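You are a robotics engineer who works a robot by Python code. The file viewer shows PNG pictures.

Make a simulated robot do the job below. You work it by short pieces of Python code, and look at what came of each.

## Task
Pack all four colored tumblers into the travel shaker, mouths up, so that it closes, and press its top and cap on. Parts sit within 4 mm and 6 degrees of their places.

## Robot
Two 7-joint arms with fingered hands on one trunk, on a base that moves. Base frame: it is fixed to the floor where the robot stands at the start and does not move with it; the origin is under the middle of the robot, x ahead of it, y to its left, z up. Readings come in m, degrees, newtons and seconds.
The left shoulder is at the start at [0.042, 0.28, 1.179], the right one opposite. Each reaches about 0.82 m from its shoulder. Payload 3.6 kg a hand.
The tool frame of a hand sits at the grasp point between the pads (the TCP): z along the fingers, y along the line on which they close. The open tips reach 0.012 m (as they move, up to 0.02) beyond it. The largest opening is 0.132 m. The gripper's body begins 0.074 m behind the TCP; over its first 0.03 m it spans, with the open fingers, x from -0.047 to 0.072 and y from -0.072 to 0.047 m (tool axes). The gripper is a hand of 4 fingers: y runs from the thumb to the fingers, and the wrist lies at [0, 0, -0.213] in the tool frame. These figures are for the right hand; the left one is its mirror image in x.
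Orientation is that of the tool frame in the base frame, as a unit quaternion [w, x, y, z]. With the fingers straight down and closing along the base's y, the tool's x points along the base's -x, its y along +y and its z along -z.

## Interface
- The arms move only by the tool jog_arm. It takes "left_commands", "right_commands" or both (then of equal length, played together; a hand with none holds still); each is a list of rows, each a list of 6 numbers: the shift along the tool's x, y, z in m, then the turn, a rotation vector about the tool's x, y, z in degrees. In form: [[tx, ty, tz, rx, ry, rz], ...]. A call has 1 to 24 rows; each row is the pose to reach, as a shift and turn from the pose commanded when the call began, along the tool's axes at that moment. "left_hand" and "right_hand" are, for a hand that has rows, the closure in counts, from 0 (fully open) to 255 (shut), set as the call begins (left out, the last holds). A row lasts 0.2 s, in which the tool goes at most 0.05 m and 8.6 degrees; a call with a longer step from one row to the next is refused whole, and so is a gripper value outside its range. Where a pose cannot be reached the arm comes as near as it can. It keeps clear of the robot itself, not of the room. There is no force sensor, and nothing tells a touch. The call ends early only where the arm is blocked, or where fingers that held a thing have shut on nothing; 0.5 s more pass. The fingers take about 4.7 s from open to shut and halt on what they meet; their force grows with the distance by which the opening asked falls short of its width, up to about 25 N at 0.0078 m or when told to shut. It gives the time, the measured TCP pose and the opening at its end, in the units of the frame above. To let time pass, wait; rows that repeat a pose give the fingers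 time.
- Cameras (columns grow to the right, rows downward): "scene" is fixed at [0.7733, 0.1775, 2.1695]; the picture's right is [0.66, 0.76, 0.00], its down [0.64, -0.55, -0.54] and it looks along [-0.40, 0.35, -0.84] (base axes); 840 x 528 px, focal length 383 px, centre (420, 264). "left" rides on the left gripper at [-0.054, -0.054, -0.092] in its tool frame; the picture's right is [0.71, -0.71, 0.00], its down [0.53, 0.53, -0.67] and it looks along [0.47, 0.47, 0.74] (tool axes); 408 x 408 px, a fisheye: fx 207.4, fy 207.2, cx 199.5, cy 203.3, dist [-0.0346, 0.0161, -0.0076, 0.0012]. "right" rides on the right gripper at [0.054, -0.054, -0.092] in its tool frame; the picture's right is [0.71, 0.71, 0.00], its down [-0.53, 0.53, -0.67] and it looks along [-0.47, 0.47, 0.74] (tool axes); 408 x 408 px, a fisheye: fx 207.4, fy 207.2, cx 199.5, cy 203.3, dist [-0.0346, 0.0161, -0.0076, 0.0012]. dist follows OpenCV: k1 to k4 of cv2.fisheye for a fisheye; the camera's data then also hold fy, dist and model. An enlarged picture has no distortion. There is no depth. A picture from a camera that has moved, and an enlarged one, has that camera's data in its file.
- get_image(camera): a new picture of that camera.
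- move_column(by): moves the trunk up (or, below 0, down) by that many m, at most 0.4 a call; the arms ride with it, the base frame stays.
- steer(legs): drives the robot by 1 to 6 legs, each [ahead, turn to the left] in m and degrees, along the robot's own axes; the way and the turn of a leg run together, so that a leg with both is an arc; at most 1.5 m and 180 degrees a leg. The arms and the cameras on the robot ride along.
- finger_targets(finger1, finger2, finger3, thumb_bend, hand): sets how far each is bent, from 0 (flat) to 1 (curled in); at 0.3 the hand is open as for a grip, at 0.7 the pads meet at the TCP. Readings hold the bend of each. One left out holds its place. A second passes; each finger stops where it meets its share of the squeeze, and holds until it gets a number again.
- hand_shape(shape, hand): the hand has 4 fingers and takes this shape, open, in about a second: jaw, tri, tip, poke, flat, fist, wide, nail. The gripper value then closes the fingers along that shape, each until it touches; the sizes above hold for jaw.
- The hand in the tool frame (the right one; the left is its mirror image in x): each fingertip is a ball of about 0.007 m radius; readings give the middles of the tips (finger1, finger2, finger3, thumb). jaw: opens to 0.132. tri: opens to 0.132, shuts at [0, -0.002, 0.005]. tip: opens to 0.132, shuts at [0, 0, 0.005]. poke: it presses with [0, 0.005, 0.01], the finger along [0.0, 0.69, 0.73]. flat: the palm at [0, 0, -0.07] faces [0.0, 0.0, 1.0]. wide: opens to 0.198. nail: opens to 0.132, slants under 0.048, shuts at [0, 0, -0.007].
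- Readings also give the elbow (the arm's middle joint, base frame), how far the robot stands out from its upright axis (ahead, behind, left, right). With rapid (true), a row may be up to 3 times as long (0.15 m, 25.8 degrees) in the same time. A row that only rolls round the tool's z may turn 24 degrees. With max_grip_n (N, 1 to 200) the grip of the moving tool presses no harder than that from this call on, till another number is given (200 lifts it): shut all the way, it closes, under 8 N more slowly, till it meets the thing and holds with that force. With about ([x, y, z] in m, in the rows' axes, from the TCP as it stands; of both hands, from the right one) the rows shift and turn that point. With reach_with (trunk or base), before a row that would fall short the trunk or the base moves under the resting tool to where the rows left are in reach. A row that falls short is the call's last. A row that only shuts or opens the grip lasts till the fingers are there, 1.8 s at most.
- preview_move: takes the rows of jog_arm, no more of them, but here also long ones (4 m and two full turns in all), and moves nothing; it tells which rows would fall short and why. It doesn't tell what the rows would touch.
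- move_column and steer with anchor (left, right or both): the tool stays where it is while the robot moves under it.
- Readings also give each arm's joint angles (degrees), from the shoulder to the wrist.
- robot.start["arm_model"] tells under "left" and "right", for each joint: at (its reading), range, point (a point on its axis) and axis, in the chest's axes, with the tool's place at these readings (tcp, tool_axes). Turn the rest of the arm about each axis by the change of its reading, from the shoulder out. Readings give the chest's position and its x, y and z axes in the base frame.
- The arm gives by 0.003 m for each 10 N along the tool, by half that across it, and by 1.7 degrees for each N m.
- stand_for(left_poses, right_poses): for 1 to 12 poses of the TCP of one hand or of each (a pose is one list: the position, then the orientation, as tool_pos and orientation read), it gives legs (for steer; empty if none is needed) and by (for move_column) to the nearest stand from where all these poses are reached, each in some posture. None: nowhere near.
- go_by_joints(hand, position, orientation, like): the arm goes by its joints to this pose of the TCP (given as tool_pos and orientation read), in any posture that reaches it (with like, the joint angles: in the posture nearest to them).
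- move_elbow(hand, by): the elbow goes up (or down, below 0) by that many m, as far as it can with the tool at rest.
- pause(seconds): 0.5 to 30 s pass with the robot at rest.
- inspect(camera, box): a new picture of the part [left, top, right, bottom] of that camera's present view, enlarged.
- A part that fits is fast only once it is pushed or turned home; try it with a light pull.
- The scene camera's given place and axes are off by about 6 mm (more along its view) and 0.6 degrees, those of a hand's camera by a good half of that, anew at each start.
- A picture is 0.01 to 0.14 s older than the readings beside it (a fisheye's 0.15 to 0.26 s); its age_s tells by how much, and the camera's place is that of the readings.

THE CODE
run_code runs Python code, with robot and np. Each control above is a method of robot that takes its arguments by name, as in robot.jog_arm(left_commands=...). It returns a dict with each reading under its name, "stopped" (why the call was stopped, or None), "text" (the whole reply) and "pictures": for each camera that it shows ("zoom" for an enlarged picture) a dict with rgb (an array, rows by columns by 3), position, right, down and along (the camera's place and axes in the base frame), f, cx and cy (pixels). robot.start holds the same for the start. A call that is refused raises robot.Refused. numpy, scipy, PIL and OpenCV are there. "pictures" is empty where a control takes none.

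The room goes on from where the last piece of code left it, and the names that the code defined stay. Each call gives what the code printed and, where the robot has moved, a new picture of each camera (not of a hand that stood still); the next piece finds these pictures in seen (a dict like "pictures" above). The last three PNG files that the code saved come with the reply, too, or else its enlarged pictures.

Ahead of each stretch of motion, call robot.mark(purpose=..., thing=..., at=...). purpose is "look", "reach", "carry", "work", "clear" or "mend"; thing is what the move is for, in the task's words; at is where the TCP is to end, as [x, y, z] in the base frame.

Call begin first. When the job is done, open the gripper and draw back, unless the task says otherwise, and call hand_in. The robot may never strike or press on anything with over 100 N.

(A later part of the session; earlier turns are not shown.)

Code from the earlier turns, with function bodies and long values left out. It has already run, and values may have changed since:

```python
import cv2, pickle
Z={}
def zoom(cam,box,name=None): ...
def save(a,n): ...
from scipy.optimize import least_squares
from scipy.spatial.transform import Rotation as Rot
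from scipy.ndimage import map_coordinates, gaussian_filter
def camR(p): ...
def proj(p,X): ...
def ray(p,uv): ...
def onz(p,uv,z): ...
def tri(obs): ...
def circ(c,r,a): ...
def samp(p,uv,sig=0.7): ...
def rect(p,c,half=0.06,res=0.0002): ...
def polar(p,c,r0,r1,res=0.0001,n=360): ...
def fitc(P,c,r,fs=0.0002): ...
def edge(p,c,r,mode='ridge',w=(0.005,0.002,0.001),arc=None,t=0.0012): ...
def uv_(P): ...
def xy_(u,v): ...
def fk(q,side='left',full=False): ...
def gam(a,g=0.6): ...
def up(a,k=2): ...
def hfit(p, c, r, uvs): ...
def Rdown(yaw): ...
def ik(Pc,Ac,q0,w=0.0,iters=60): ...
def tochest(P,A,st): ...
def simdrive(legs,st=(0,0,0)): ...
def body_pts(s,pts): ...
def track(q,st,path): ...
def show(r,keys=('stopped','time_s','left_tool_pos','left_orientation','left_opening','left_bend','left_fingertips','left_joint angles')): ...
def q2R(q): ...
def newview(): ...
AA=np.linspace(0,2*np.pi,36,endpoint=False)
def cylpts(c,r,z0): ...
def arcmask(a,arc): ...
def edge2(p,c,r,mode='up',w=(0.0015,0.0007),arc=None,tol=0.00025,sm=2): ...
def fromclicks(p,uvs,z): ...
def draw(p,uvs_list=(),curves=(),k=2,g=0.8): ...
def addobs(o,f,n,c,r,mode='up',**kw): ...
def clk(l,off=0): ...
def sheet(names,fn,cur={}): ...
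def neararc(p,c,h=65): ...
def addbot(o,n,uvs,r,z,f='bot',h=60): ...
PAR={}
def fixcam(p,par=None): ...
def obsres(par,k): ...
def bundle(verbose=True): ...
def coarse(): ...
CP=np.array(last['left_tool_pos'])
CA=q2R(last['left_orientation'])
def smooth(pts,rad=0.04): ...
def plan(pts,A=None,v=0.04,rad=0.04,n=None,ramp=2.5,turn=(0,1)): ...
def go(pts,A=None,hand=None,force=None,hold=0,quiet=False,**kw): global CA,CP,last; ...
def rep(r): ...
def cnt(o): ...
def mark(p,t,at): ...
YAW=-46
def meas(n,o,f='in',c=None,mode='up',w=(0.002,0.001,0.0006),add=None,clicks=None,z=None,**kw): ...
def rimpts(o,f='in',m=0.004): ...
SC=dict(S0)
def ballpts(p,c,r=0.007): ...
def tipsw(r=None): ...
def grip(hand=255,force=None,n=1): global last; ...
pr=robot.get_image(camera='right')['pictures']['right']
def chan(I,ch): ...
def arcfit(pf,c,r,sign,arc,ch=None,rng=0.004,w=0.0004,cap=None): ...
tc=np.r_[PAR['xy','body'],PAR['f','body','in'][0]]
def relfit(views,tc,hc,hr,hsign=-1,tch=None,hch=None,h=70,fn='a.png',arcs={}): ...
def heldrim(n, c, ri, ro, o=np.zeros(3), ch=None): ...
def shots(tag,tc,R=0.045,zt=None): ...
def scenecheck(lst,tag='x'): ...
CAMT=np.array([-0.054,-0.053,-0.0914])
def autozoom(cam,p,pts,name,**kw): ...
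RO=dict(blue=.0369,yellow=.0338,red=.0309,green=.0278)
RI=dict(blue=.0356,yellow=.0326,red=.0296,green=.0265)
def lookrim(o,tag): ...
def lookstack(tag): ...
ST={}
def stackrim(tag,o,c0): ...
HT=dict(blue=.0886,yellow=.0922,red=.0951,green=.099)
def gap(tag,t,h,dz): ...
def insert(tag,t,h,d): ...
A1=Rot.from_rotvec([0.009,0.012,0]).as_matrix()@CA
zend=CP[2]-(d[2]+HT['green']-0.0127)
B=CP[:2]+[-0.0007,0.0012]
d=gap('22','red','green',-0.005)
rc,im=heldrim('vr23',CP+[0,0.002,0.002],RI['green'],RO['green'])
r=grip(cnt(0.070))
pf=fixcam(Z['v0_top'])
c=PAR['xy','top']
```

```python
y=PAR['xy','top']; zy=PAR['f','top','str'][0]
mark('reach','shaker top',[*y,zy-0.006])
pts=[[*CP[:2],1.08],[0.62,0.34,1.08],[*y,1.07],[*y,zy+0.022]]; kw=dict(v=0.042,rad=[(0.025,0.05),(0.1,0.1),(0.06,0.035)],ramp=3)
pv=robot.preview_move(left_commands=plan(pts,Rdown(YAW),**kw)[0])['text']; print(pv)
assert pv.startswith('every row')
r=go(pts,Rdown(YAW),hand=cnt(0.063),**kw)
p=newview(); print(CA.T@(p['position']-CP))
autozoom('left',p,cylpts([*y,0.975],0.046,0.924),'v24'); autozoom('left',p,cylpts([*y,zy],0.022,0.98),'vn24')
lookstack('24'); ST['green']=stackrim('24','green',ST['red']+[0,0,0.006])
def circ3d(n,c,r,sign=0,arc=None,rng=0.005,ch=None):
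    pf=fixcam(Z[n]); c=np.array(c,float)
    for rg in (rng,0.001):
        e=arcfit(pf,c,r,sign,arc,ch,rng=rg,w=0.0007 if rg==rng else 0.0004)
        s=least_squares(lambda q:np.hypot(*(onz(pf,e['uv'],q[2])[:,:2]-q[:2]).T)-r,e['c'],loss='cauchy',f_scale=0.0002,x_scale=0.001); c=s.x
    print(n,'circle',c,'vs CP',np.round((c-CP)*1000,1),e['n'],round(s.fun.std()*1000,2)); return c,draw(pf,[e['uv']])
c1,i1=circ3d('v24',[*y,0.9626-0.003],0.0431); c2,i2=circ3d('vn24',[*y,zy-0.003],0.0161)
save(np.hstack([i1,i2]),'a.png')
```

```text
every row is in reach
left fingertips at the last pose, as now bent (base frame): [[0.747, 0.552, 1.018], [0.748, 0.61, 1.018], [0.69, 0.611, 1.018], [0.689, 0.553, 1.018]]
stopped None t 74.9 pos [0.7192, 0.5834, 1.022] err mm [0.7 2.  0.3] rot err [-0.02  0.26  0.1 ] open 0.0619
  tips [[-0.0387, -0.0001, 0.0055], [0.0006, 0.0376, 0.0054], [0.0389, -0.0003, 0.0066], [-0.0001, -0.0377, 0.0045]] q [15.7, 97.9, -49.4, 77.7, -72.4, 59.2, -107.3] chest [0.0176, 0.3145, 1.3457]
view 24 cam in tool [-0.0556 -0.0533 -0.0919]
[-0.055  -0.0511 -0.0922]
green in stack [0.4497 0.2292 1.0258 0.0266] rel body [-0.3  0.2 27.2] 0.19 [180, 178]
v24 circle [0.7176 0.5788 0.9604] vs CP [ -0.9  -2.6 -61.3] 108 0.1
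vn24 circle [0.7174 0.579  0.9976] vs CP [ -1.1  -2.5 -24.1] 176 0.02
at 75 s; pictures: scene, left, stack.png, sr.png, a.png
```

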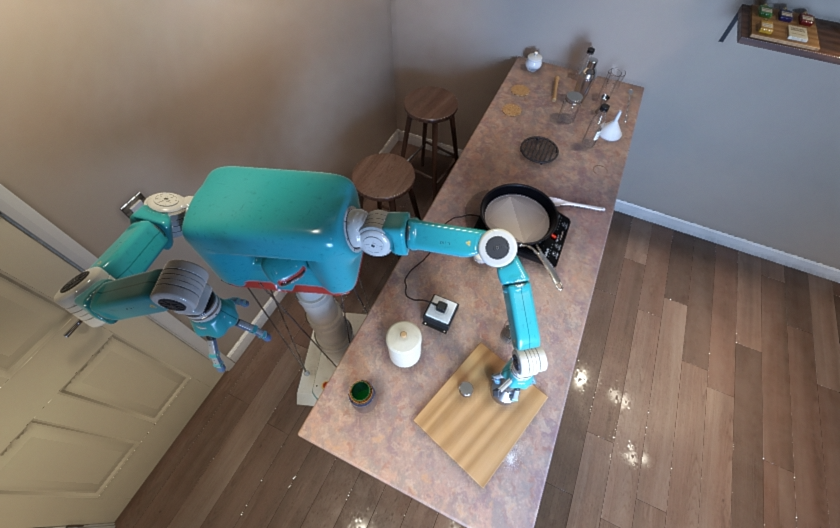

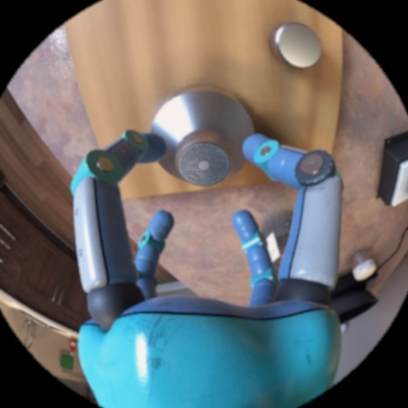

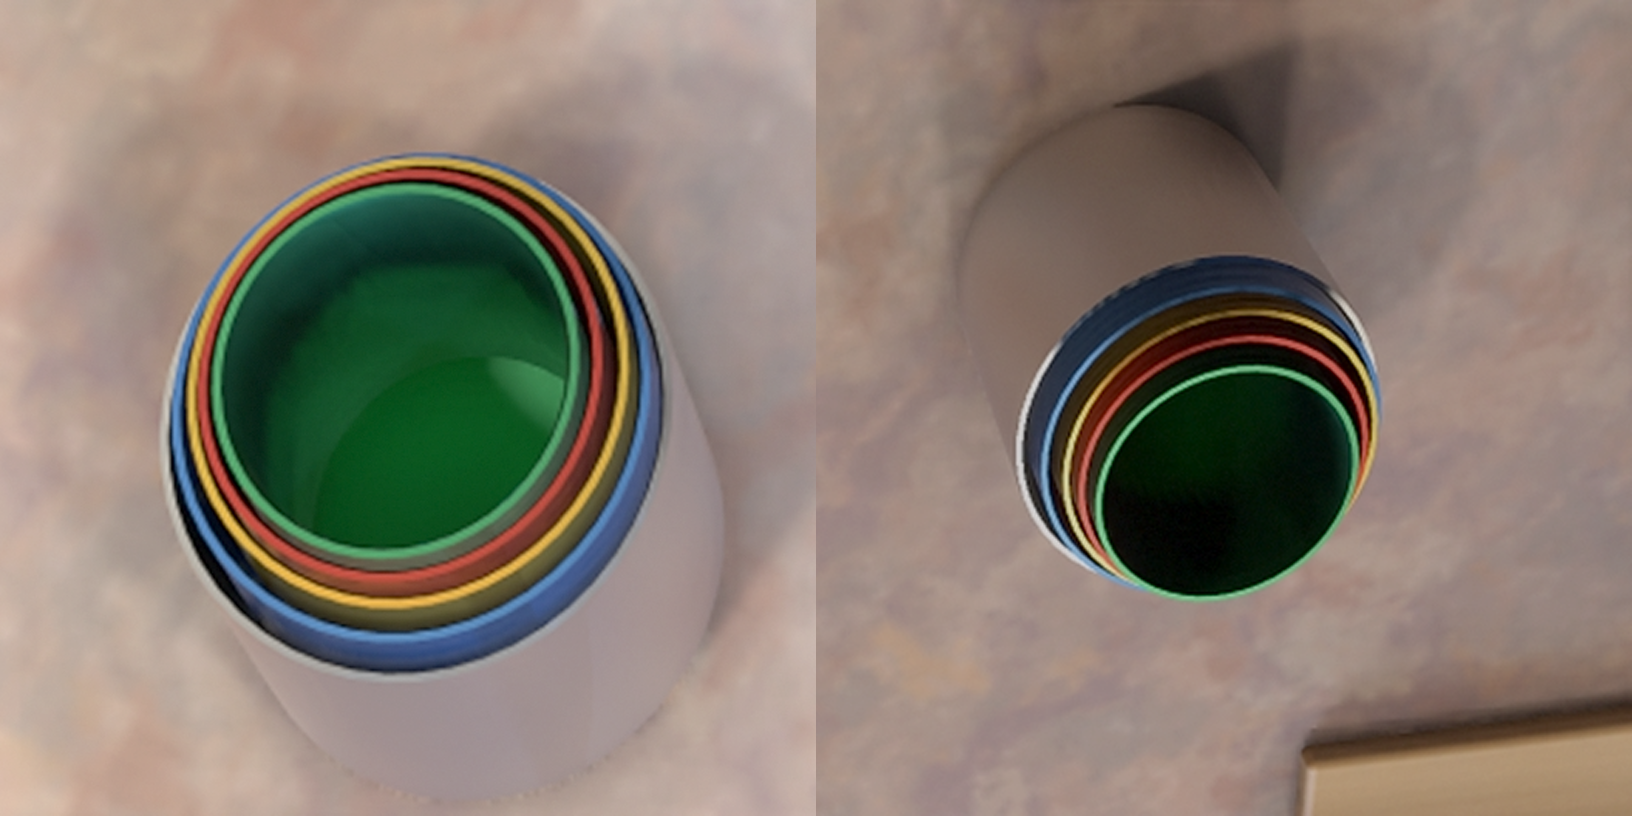

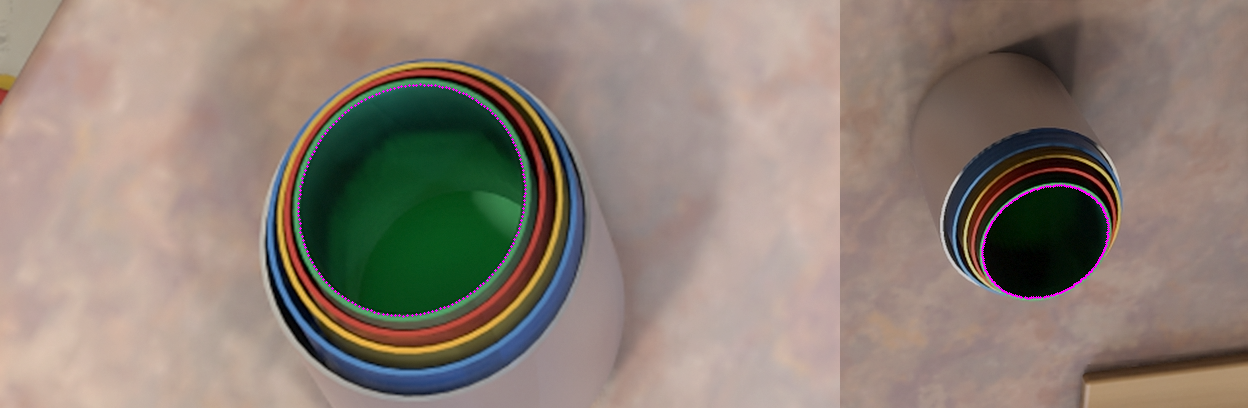

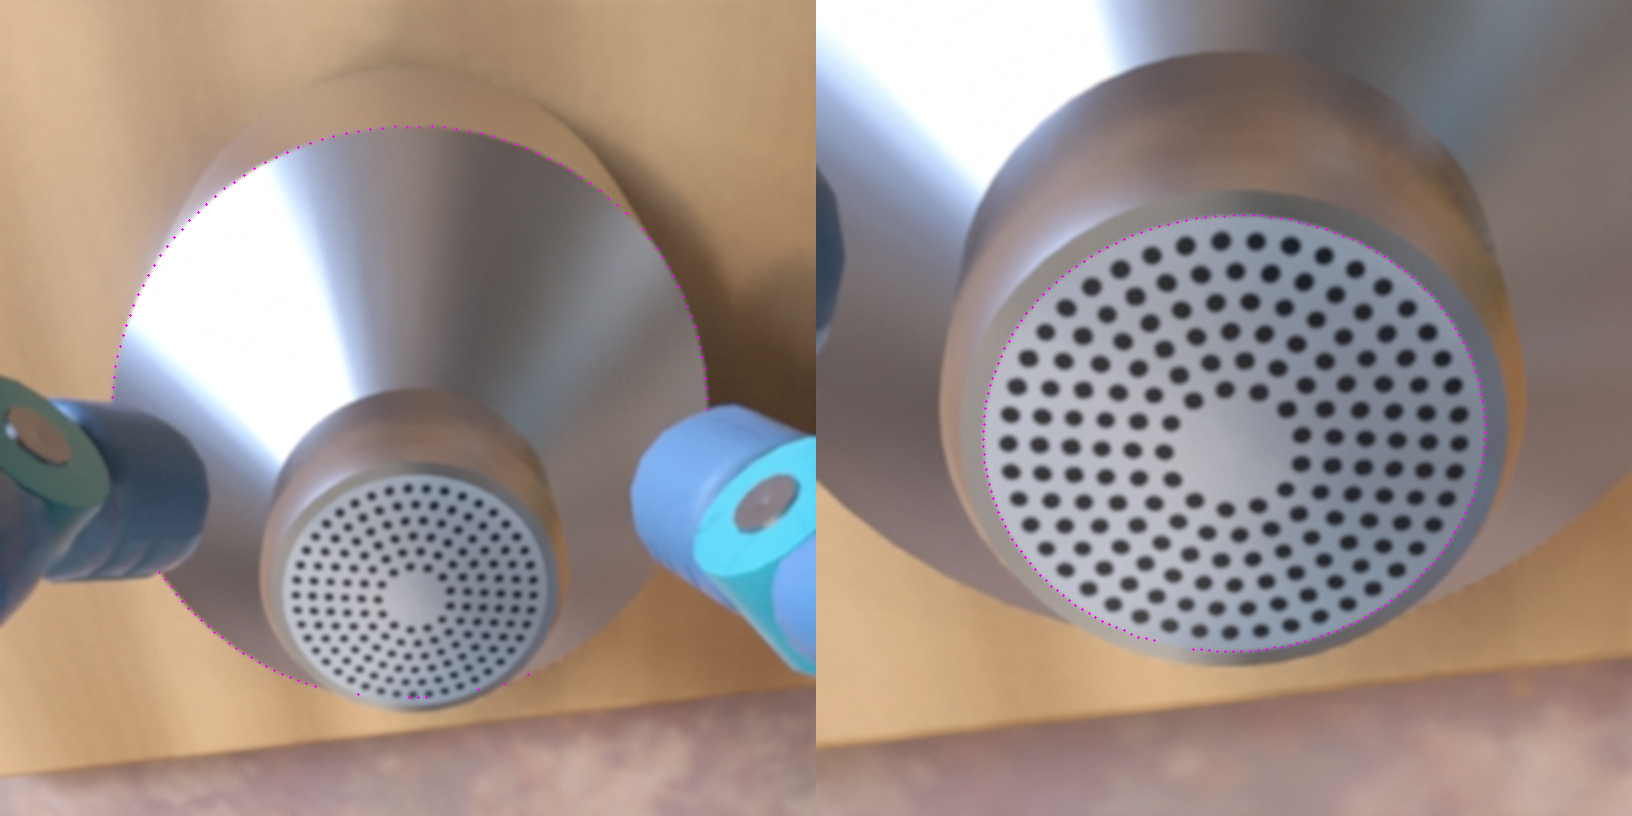

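```python
AX=np.array([-0.0009,0.0026])
r=go([[*(c2[:2]-AX),c2[2]+0.012],[*(c2[:2]-AX),c2[2]-0.0055]],v=0.014,ramp=1.5,rad=0.008)
r=grip(255,25)
def topfit(tag,dz=0.0055):
    p=newview(); print(CA.T@(p['position']-CP)); c=np.r_[CP[:2]+AX,CP[2]+dz]
    autozoom('left',p,cylpts(c-[0,0,0.02],0.046,c[2]-0.09),'v'+tag); autozoom('left',p,cylpts(c,0.027,c[2]-0.015),'vn'+tag)
    c2,i2=circ3d('vn'+tag,c,0.0161,rng=0.003); c1,i1=circ3d('v'+tag,c2-[0,0,0.0372],0.0431,rng=0.003); save(np.hstack([i1,i2]),'top.png'); return c1,c2
c1,c2=topfit('25')
```

```text
stopped None t 76.1 pos [0.7187, 0.5771, 0.9945] err mm [0.4 0.7 2.4] rot err [-0.02  0.26  0.1 ] open 0.0619
  tips [[-0.0387, -0.0001, 0.0055], [0.0006, 0.0376, 0.0054], [0.0389, -0.0003, 0.0066], [-0.0001, -0.0377, 0.0045]] q [16.0, 93.9, -50.3, 76.0, -75.3, 57.7, -106.0] chest [0.0176, 0.3144, 1.3457]
stopped None t 77.7 pos [0.7183, 0.5773, 0.994] err mm [-0.   0.9  1.9] rot err [-0.02  0.26  0.1 ] open 0.0318
  tips [[-0.0231, -0.0006, 0.0049], [-0.0001, 0.0251, 0.0045], [0.0219, -0.0008, 0.0043], [-0.0004, -0.0217, 0.0052]] q [16.0, 93.9, -50.3, 76.0, -75.4, 57.7, -106.0] chest [0.0177, 0.3145, 1.3457]
view 25 cam in tool [-0.0546 -0.0535 -0.0906]
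[-0.0543 -0.0525 -0.0925]
vn25 circle [0.7162 0.5801 0.9976] vs CP [-2.1  3.7  5.6] 103 0.17
v25 circle [0.7183 0.5795 0.9614] vs CP [ -0.    3.1 -30.7] 106 0.14
at 78 s; pictures: scene, left, top.png
```

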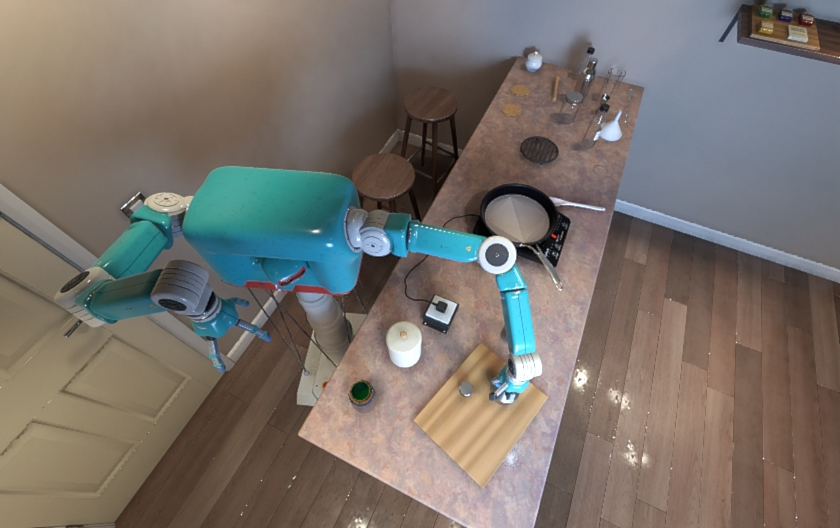

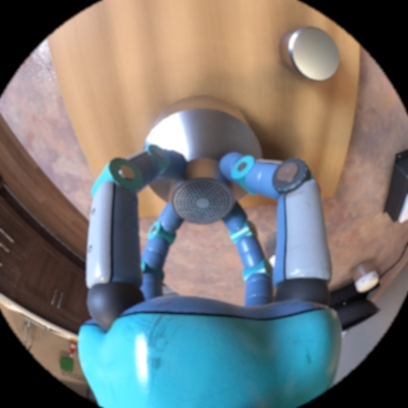

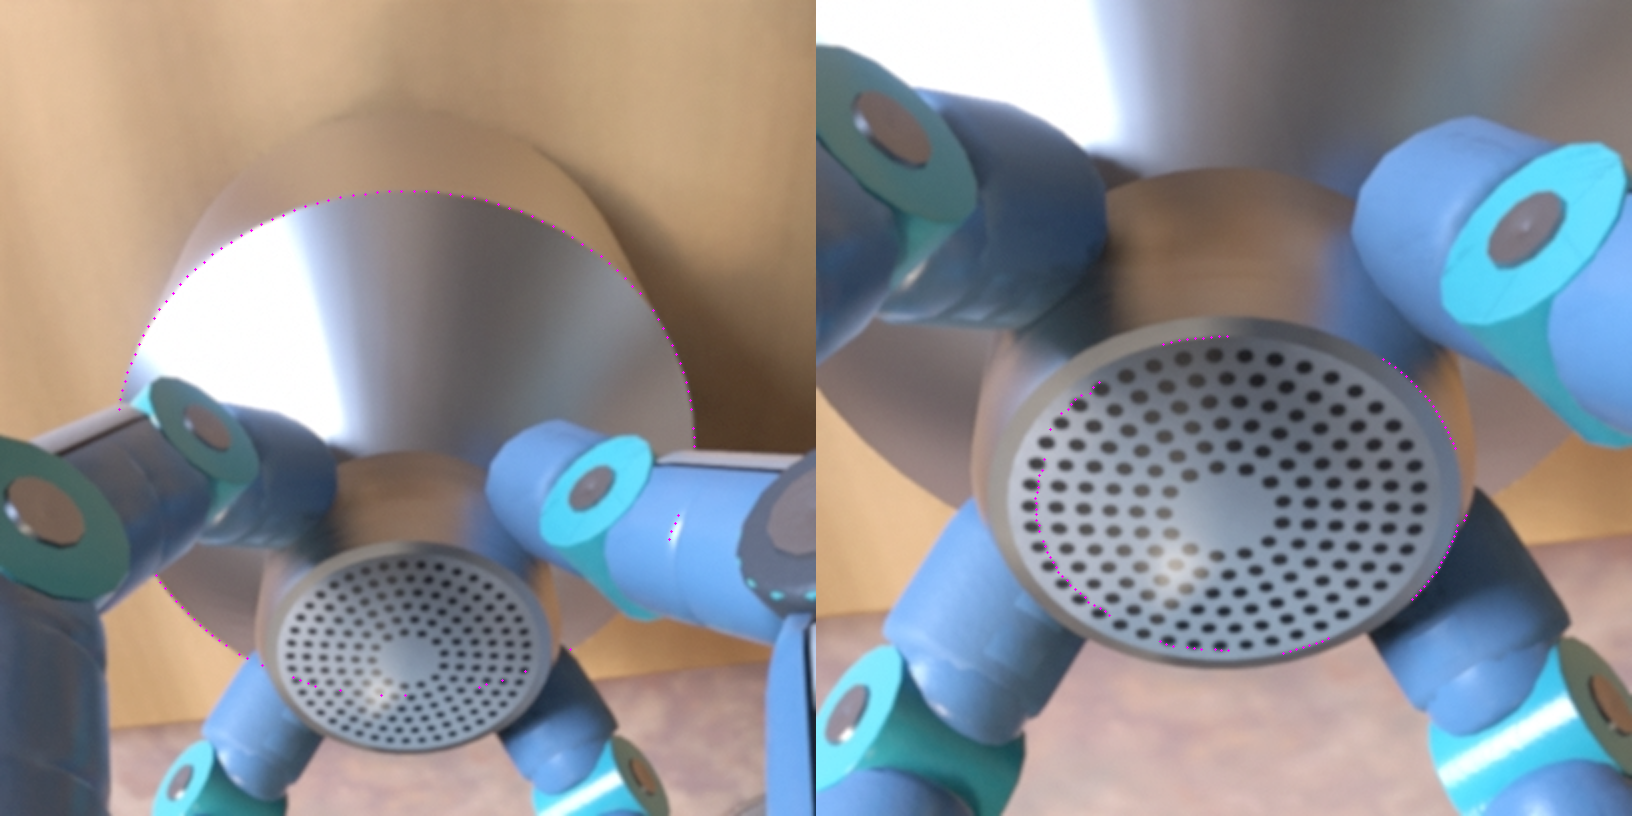

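```python
from scipy import ndimage as ndi
def dots(pf,c):
    g=pf['rgb'].astype(float).sum(-1); bg=ndi.grey_closing(g,size=(15,15)); m=g<0.75*gaussian_filter(bg,2)
    lab,n=ndi.label(m); idx=np.arange(1,n+1); ar=ndi.sum(m,lab,idx); cm=np.array(ndi.center_of_mass(np.clip(0.8*bg-g,1e-3,None),lab,idx))[:,::-1]
    P=onz(pf,cm,c[2]); ok=(np.hypot(*(P[:,:2]-c[:2]).T)<0.019)&(ar>8)&(ar<120); return cm[ok]
pf=fixcam(Z['vn24']); c24=np.array([0.7174,0.579,0.9976]); P=onz(pf,dots(pf,c24),c24[2]); print(len(P),P.mean(0)); rr=np.sort(np.hypot(*(P[:,:2]-P[:,:2].mean(0)).T))
RINGS=np.array([g.mean() for g in np.split(rr,np.where(np.diff(rr)>0.0007)[0]+1)]); print(RINGS)
def dotfit(n,c):
    pf=fixcam(Z[n]); c=np.array(c,float)
    for _ in range(3): uv=dots(pf,c); c[:2]=onz(pf,uv,c[2])[:,:2].mean(0)
    def f(q):
        r=np.hypot(*(onz(pf,uv,q[2])[:,:2]-q[:2]).T); d=r[:,None]-RINGS; return d[np.arange(len(r)),np.abs(d).argmin(1)]
    best=None
    for dz in (-0.006,0,0.006):
        c0=onz(pf,proj(pf,c),c[2]+dz)[0]; s=least_squares(f,c0,loss='cauchy',f_scale=0.0002,x_scale=0.001)
        if best is None or s.cost<best.cost: best=s
    print(n,'strainer',best.x,'vs CP',np.round((best.x-CP)*1000,1),len(uv),round(best.fun.std()*1000,3)); return best.x,draw(pf,[uv])
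def topfit(tag,dz=0.0055):
    p=newview(); print(CA.T@(p['position']-CP)); c=np.r_[CP[:2]+AX,CP[2]+dz]
    autozoom('left',p,cylpts(c-[0,0,0.02],0.046,0.905),'v'+tag); autozoom('left',p,cylpts(c,0.027,c[2]-0.015),'vn'+tag)
    for n in ('v'+tag,'vn'+tag): Z[n]['position']=CP+CA@CAMT
    c2,i2=dotfit('vn'+tag,c); c1,i1=circ3d('v'+tag,c2-[0,0,0.0372],0.0431,rng=0.003); save(np.hstack([i1,i2]),'top.png'); return c1,c2
c2,_=dotfit('vn25',c2); ho=c1-CP
def outer(tag,c,R=0.05,z0=0.905):
    ring=cylpts(c,R,z0) if z0 else circ(c,R,AA); autozoom('scene',fixcam(SC),ring,'s'+tag,m=0); autozoom('right',pr,ring,'r'+tag,m=0,minsz=40); Z['r'+tag]['view']='r4'; Z['r'+tag]['position']=Z['r4']['position']-[0.0012,0.0013,0]
    save(np.hstack([cv2.resize(gam(Z[n]['rgb'][:,156:684] if n[0]=='s' else Z[n]['rgb'],.75).astype(np.uint8),(816,816),interpolation=cv2.INTER_CUBIC) for n in ('s'+tag,'r'+tag)]),'outer.png')
B=tc[:2]+[0.0008,0.0014]-ho[:2]; zh=CP[2]+0.089
mark('carry','shaker top',[*B,zh-0.025])
pts=[[*CP[:2],1.07],[0.62,0.34,1.13],[*B,1.135],[*B,zh]]; kw=dict(v=0.04,rad=[(0.04,0.05),(0.09,0.09),(0.05,0.02)],ramp=4.5)
pv=robot.preview_move(left_commands=plan(pts,**kw)[0])['text']; print(pv)
assert pv.startswith('every row')
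print(plan(pts,**kw)[1][-7:])
pts[-1]=[*B,zh+0.018]
r=go(pts,**kw)
c1,c2=topfit('26'); outer('26',c1)
```

```text
174 [0.7177 0.5785 0.9976]
[0.0045 0.0065 0.0085 0.0105 0.0125 0.0145 0.0164]
vn25 strainer [0.7181 0.5797 0.9986] vs CP [-0.2  3.3  6.6] 168 0.135
every row is in reach
left fingertips at the last pose, as now bent (base frame): [[0.466, 0.212, 1.078], [0.467, 0.245, 1.078], [0.435, 0.244, 1.078], [0.435, 0.214, 1.078]]
[[0.5382 0.2855 1.1324]
 [0.5057 0.2639 1.1334]
 [0.4733 0.2422 1.1329]
 [0.4516 0.2278 1.12  ]
 [0.4508 0.2273 1.0984]
 [0.4508 0.2273 1.0854]
 [0.4508 0.2273 1.0811]]
stopped None t 82.0 pos [0.4498, 0.2274, 1.1004] err mm [-1.   0.1  1.3] rot err [-0.02  0.26  0.1 ] open 0.0322
  tips [[-0.0224, -0.0002, 0.0048], [-0.0001, 0.0251, 0.0045], [0.0219, -0.0008, 0.0043], [0.0006, -0.0206, 0.0037]] q [53.2, 61.6, -52.6, 124.6, -100.2, 95.5, -20.1] chest [0.0179, 0.3142, 1.3453]
view 26 cam in tool [-0.0543 -0.0529 -0.0913]
[-0.0539 -0.0532 -0.0926]
vn26 strainer [0.4513 0.2319 1.1048] vs CP [0.5 4.6 5.7] 169 0.165
v26 circle [0.4511 0.2304 1.0675] vs CP [  0.3   3.1 -31.6] 89 0.17
at 82 s; pictures: scene, left, top.png, outer.png
```

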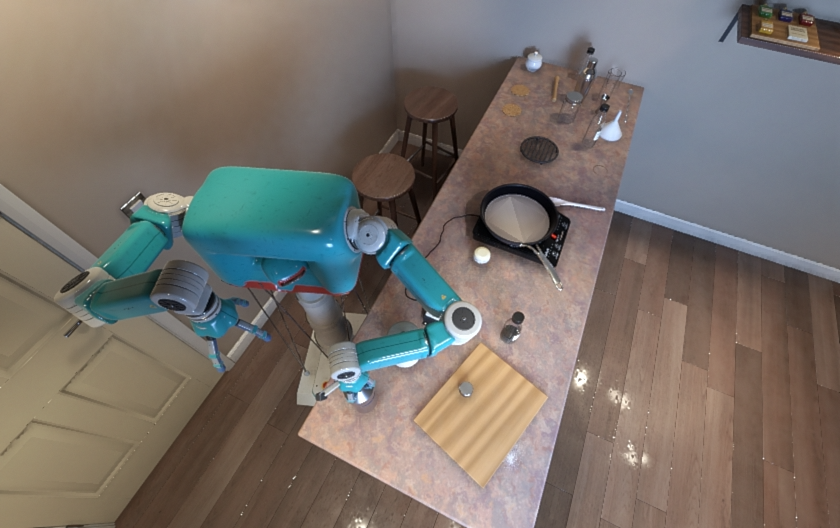

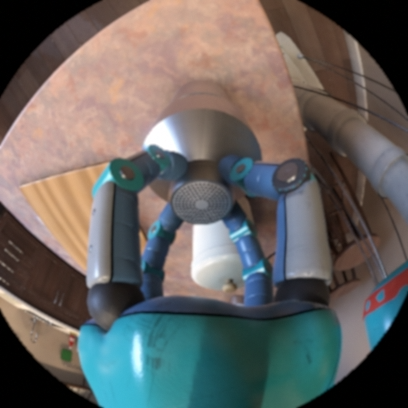

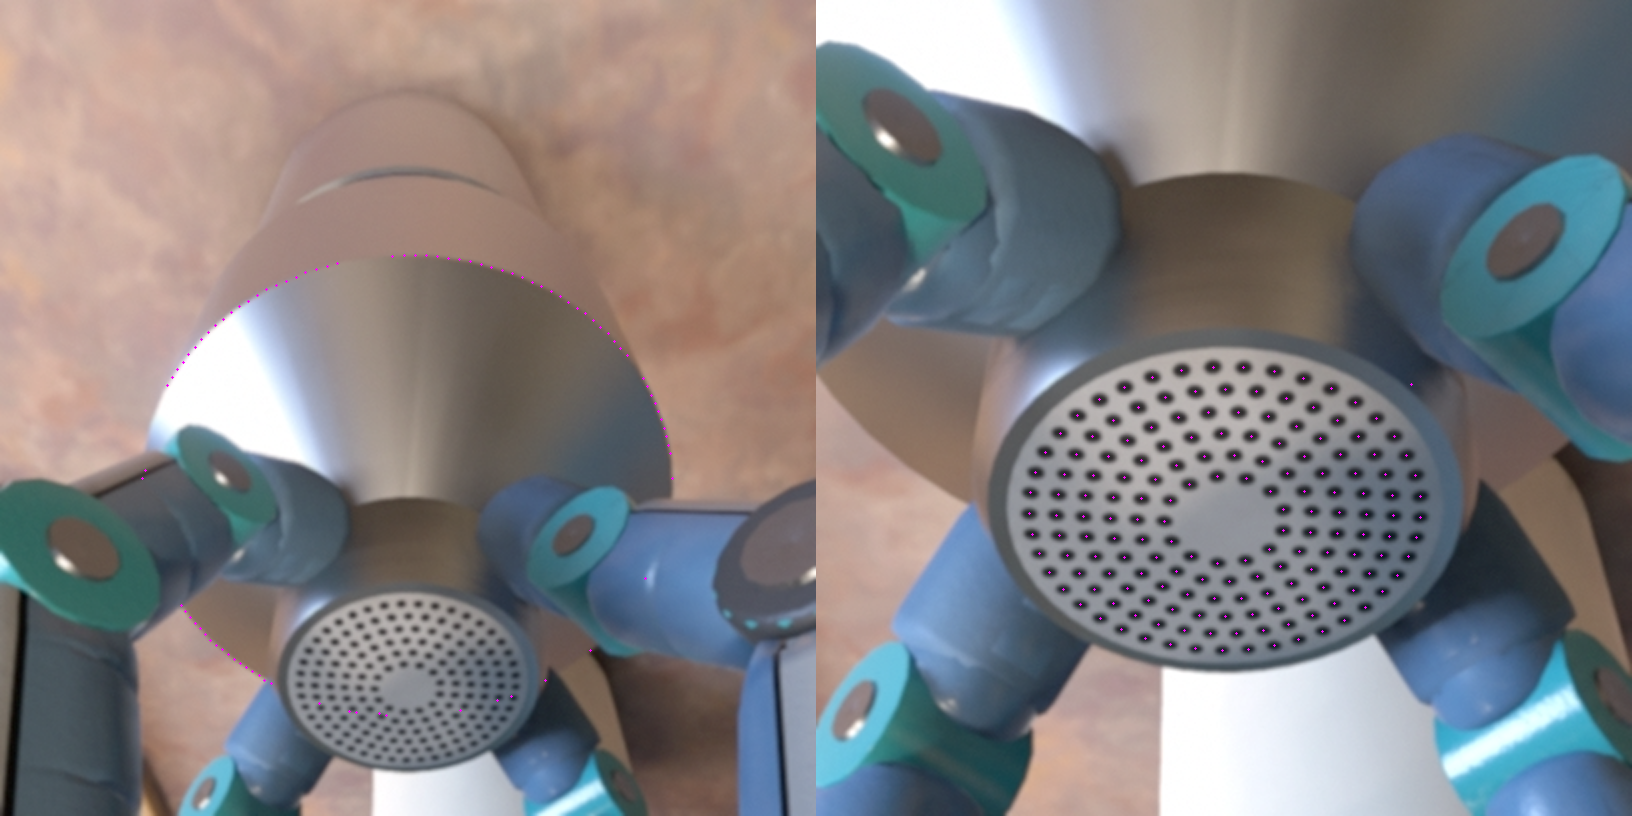

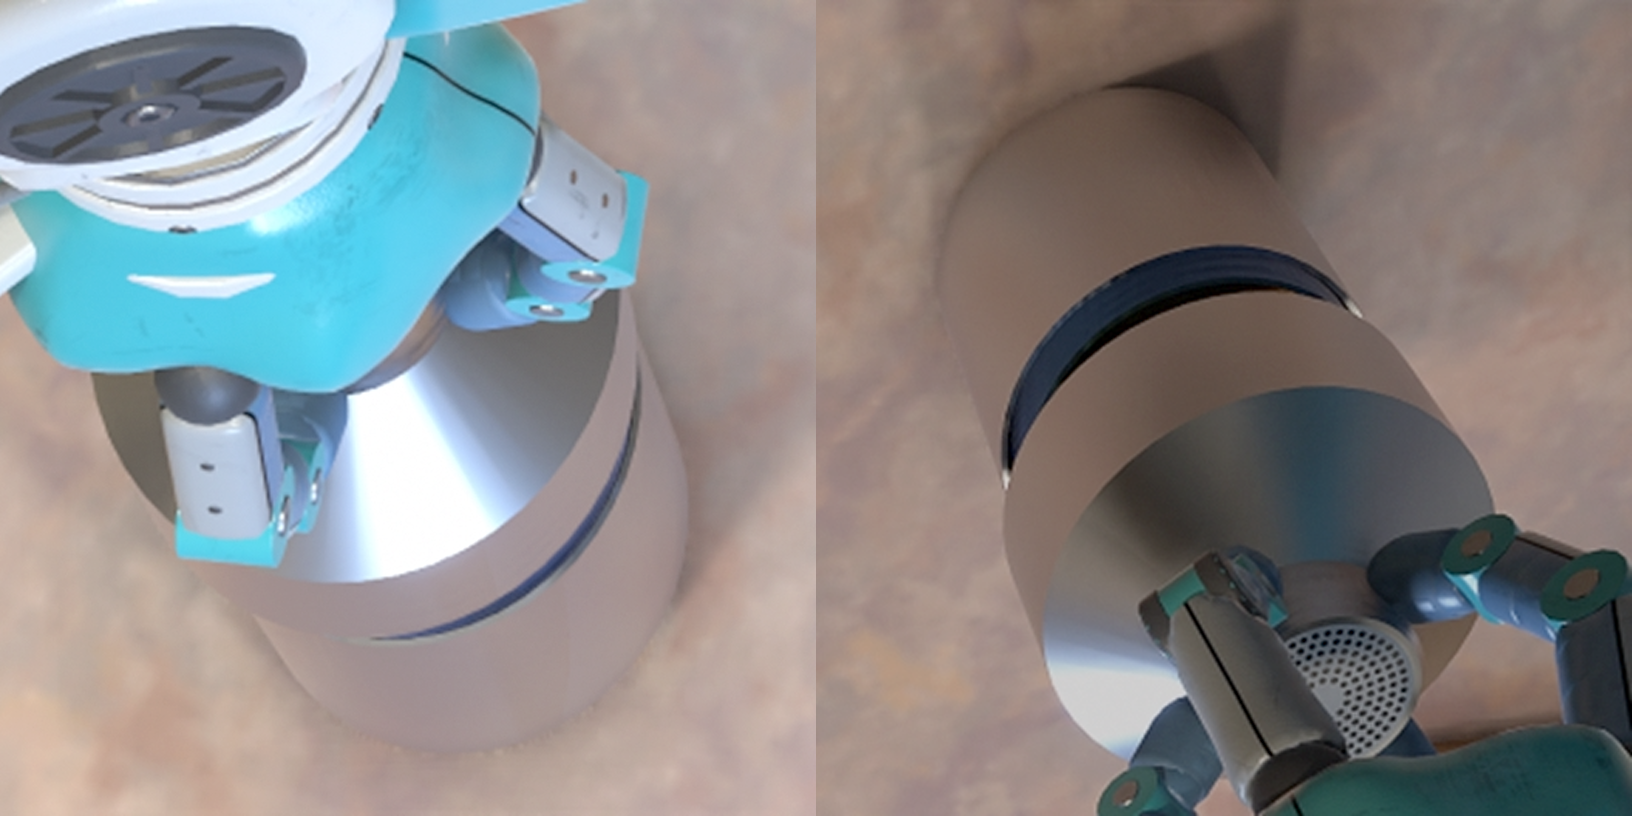

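```python
RINGS=RINGS[:6]; BC=tc+[-0.0002,0.0001,0]
def raddist(pf,uv,c,n,off=0):
    d=ray(pf,uv); o=pf['position']+off; t=((c-o)@n)/(d@n); return np.linalg.norm(o+d*t[:,None]-c,axis=1)
def toppose(tag,c1,c2,skirt=True,useleft=True):
    L=[];ims=[]; g=c1-[0.0005,0.0015,0]
    for n in ('s'+tag,'r'+tag):
        pf=fixcam(Z[n]); e=arcfit(pf,g,0.0431,0,neararc(pf,g,85),rng=0.003); L.append((pf,e['uv'],0,0.0431,0)); U_=[e['uv']]; print(n,'shoulder',np.round((e['c']-BC)*1000,1),e['n'])
        if skirt:
            e=arcfit(pf,e['c']-[0,0,0.038],0.0431,-1,neararc(pf,g,55 if n[0]=='r' else 40),[1,0,0],rng=0.003); L.append((pf,e['uv'],None,0.0431,0)); U_.append(e['uv']); print(n,'skirt',np.round((e['c']-BC)*1000,1),e['n'])
        im=draw(pf,U_); ims.append(cv2.resize(im[:,312:1368] if n[0]=='s' else im,(816,816)))
    if useleft:
        pf=fixcam(Z['v'+tag]); L.append((pf,arcfit(pf,c1,0.0431,0,None,rng=0.001)['uv'],0,0.0431,1))
        pf=fixcam(Z['vn'+tag]); L.append((pf,dots(pf,c2),0.0372,None,1))
    def f(q):
        n=np.r_[q[3:5],1]; n=n/np.linalg.norm(n); R=[]
        for pf,uv,h,r,lo in L:
            d=raddist(pf,uv,q[:3]+n*(-q[8] if h is None else h),n,q[5:8]*lo)
            if r is None: dd=d[:,None]-RINGS; R.append(dd[np.arange(len(d)),np.abs(dd).argmin(1)])
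            else: R.append(d-r)
        return np.concatenate(R+[q[5:8]*0.02,[(q[8]-0.038)*0.1]])
    s=least_squares(f,np.r_[g,0,0,-0.0005,-0.0015,0,0.038],loss='cauchy',f_scale=0.0002,x_scale=0.001); q=s.x; n=np.r_[q[3:5],1]
    print('shoulder-body',np.round((q[:3]-BC)*1000,2),'tilt deg',np.round(np.degrees(q[3:5]),2),'skirt-body',np.round((q[:3]-n*q[8]-BC)*1000,2),'left off',np.round(q[5:8]*1000,1),'skirt h',round(q[8],4),'mad',round(np.median(np.abs(s.fun))*1000,3))
    save(np.hstack(ims),'outer.png'); return q[:3],n,q[:3]-n*q[8]-BC
cs,nn,d=toppose('26',c1,c2)
```

```text
s26 shoulder [ 0.5 -0.8 68.9] 62
s26 skirt [ 0.6 -1.6 30.9] 35
r26 shoulder [ 0.6 -0.3 68.9] 65
r26 skirt [-0.7 -1.9 30.9] 50
shoulder-body [ 0.38 -0.77 68.97] tilt deg [0.4  0.04] skirt-body [ 0.1  -0.79 28.44] left off [-1.3 -2.1  0.5] skirt h 0.0405 mad 0.162
at 82 s; pictures: outer.png
```

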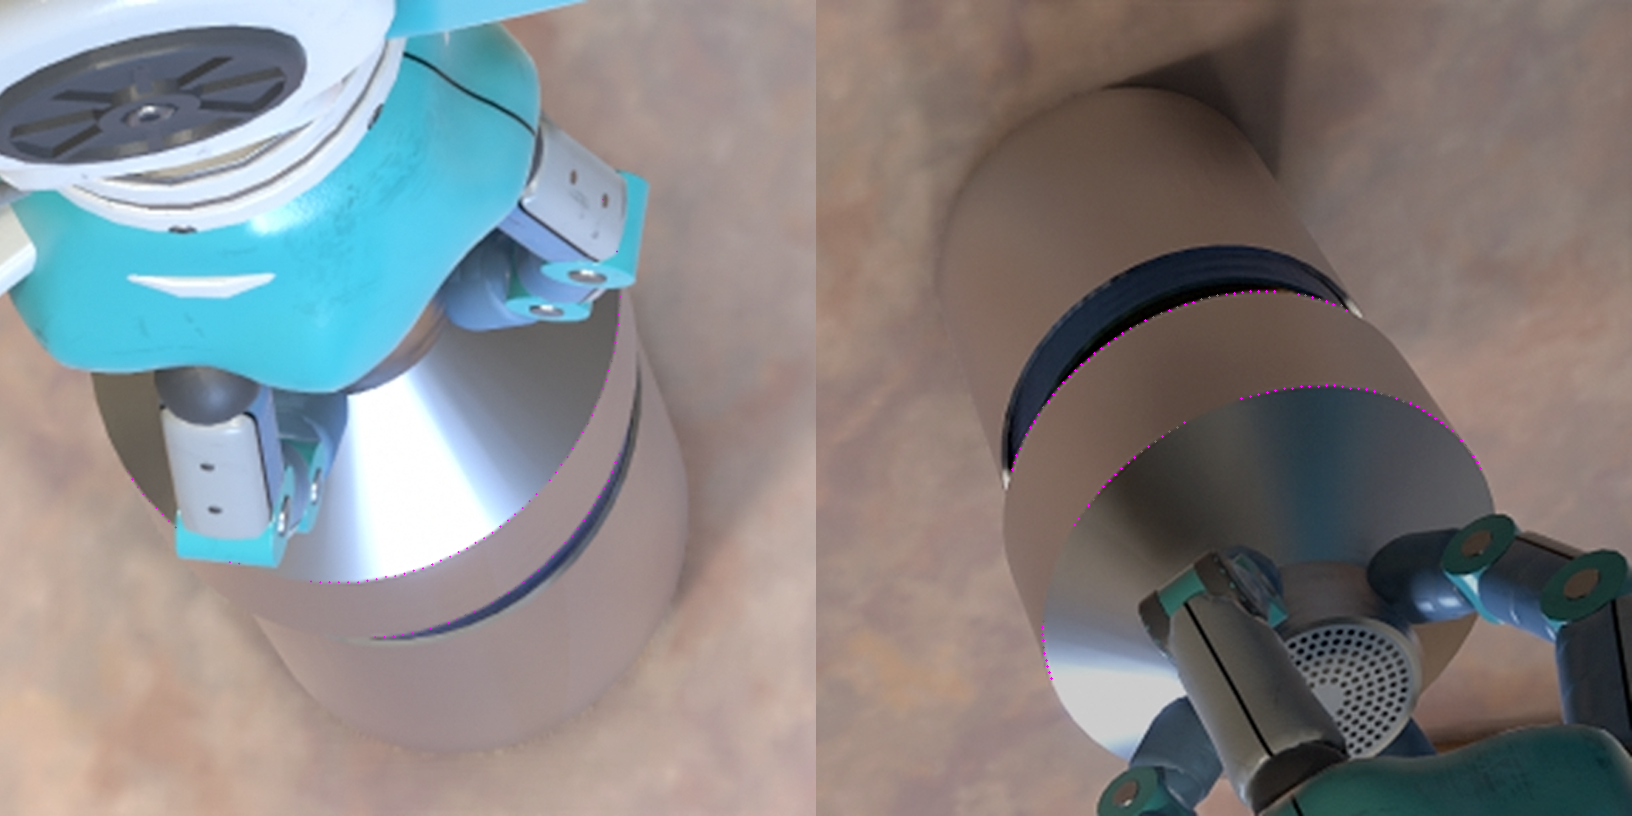

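```python
def toppose(tag,c1,c2,skirt='sr',useleft=True):
    L=[];ims=[]; g=c1-[0.0007,0.002,0]
    for n in ('s'+tag,'r'+tag):
        pf=fixcam(Z[n]); e=arcfit(pf,g,0.0431,0,neararc(pf,g,85) if useleft else None,rng=0.003); L.append((pf,e['uv'],0,0.0431,0)); U_=[e['uv']]; print(n,'shoulder',np.round((e['c']-BC)*1000,1),e['n'])
        if n[0] in skirt:
            e=arcfit(pf,e['c']-[0,0,0.0385],0.0431,-1,neararc(pf,g,55 if n[0]=='r' else 40),[1,0,0],rng=0.003); L.append((pf,e['uv'],None,0.0431,0)); U_.append(e['uv']); print(n,'skirt',np.round((e['c']-BC)*1000,1),e['n'])
        im=draw(pf,U_); ims.append(cv2.resize(im[:,312:1368] if n[0]=='s' else im,(816,816)))
    if useleft:
        pf=fixcam(Z['v'+tag]); L.append((pf,arcfit(pf,c1,0.0431,0,None,rng=0.001)['uv'],0,0.0431,1))
        pf=fixcam(Z['vn'+tag]); L.append((pf,dots(pf,c2),0.0372,None,1))
    def f(q,parts=False):
        n=np.r_[q[3:5],1]; n=n/np.linalg.norm(n); R=[]
        for pf,uv,h,r,lo in L:
            d=raddist(pf,uv,q[:3]+n*(-q[8] if h is None else h),n,q[5:8]*lo)
            if r is None: dd=d[:,None]-RINGS; R.append(dd[np.arange(len(d)),np.abs(dd).argmin(1)])
            else: R.append(d-r)
        if parts: return [round(float(np.median(np.abs(x)))*1000,2) for x in R]
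        return np.concatenate(R+[q[5:8]*0.02,[(q[8]-0.0385)*0.2]])*1000
    q=np.r_[g,(c2-c1)[:2]/0.0372,-0.0007,-0.002,0,0.0385]
    for loss in ('soft_l1','cauchy'): q=least_squares(f,q,loss=loss,f_scale=0.2,x_scale=np.r_[[.001]*3,.02,.02,[.001]*4]).x
    n=np.r_[q[3:5],1]
    print('shoulder-body',np.round((q[:3]-BC)*1000,2),'tilt deg',np.round(np.degrees(q[3:5]),2),'skirt-body',np.round((q[:3]-n*q[8]-BC)*1000,2),'left off',np.round(q[5:8]*1000,1),'skirt h',round(q[8],4),f(q,True))
    save(np.hstack(ims),'outer.png'); return q[:3],n,q[:3]-n*q[8]-BC
cs,nn,d=toppose('26',c1,c2)
```

```text
s26 shoulder [ 0.5 -0.8 68.9] 61
s26 skirt [ 0.5 -1.6 30.4] 35
r26 shoulder [ 0.6 -0.3 68.9] 63
r26 skirt [-0.4 -1.8 30.4] 51
shoulder-body [ 0.36 -0.83 68.93] tilt deg [0.38 1.57] skirt-body [ 0.1  -1.93 28.9 ] left off [-0.9 -1.6 -1.3] skirt h 0.04 [0.05, 0.05, 0.04, 0.04, 0.07, 0.02]
at 82 s; pictures: outer.png
```

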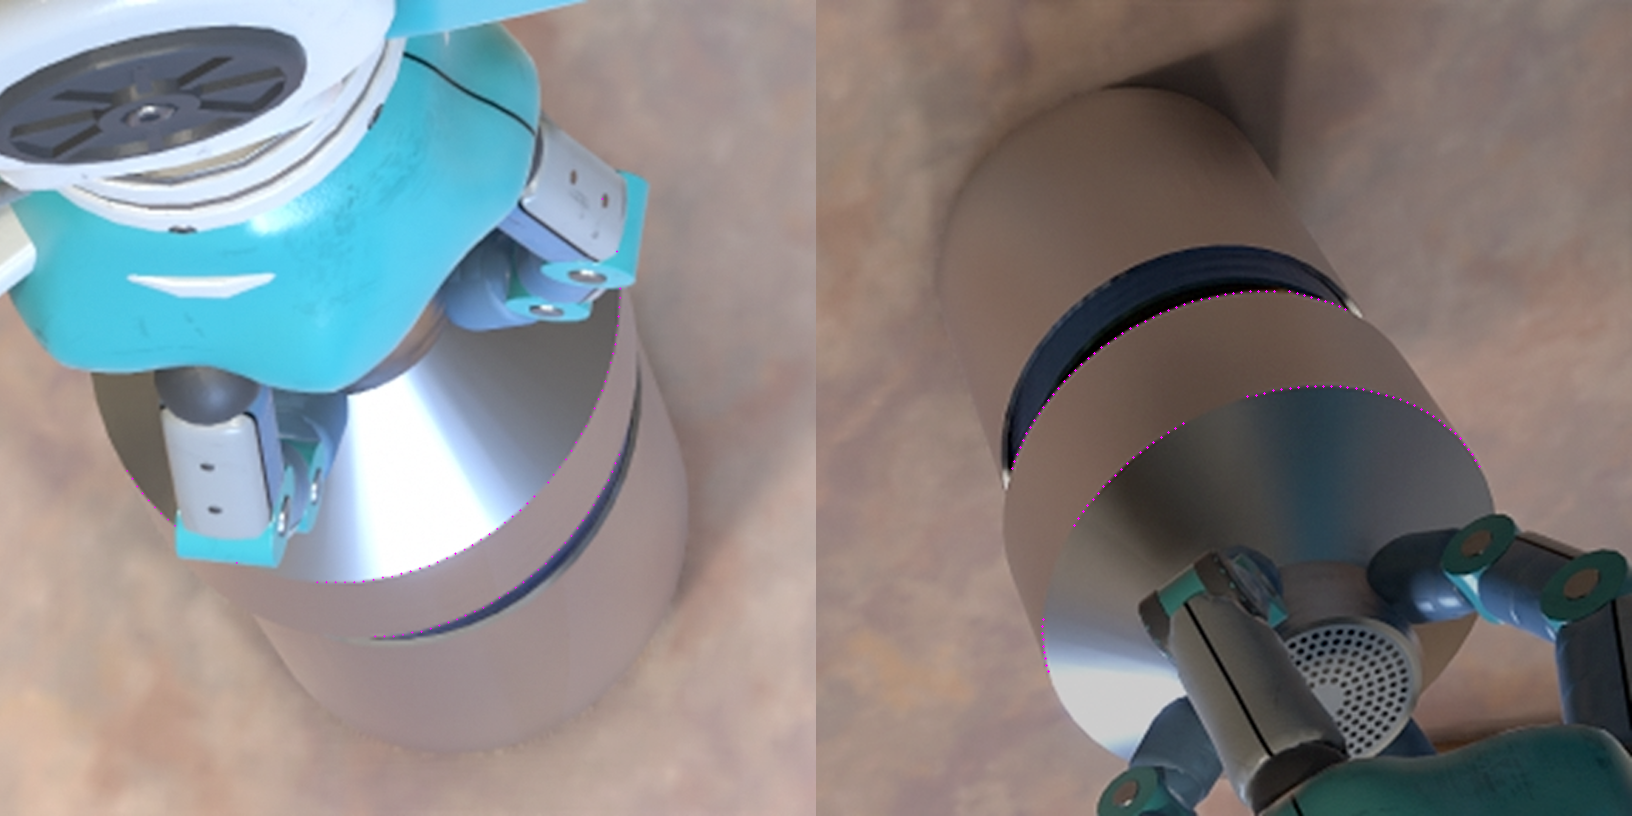

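```python
A1=Rot.from_rotvec([nn[1],-nn[0],0]).as_matrix()@CA
r=go([CP+[-0.0007,0.0,-0.024]],A1,v=0.01,ramp=1.5)
c1,c2=topfit('27'); outer('27',c1); cs,nn,d=toppose('27',c1,c2,skirt='')
```

```text
stopped None t 83.3 pos [0.4495, 0.2271, 1.0773] err mm [-0.6 -0.2  2.2] rot err [-0.1  -0.25 -0.05] open 0.0323
  tips [[-0.0224, -0.0003, 0.0037], [-0.0001, 0.0251, 0.0045], [0.0219, -0.0008, 0.0043], [0.0006, -0.0206, 0.0037]] q [51.9, 59.7, -55.3, 123.3, -104.0, 95.0, -20.0] chest [0.0179, 0.3142, 1.3453]
view 27 cam in tool [-0.0556 -0.0529 -0.0899]
[-0.0548 -0.0536 -0.0923]
vn27 strainer [0.4512 0.2308 1.0814] vs CP [1.  3.5 6.3] 169 0.291
v27 circle [0.4517 0.2302 1.0445] vs CP [  1.6   2.9 -30.5] 107 0.09
s27 shoulder [ 0.8 -0.7 46. ] 61
r27 shoulder [ 0.2 -0.5 46. ] 72
shoulder-body [ 0.7  -0.51 45.46] tilt deg [-0.73  0.38] skirt-body [ 1.19 -0.77  6.96] left off [-1.1 -1.6 -0.5] skirt h 0.0385 [0.14, 0.07, 0.06, 0.02]
at 83 s; pictures: scene, left, top.png, outer.png
```

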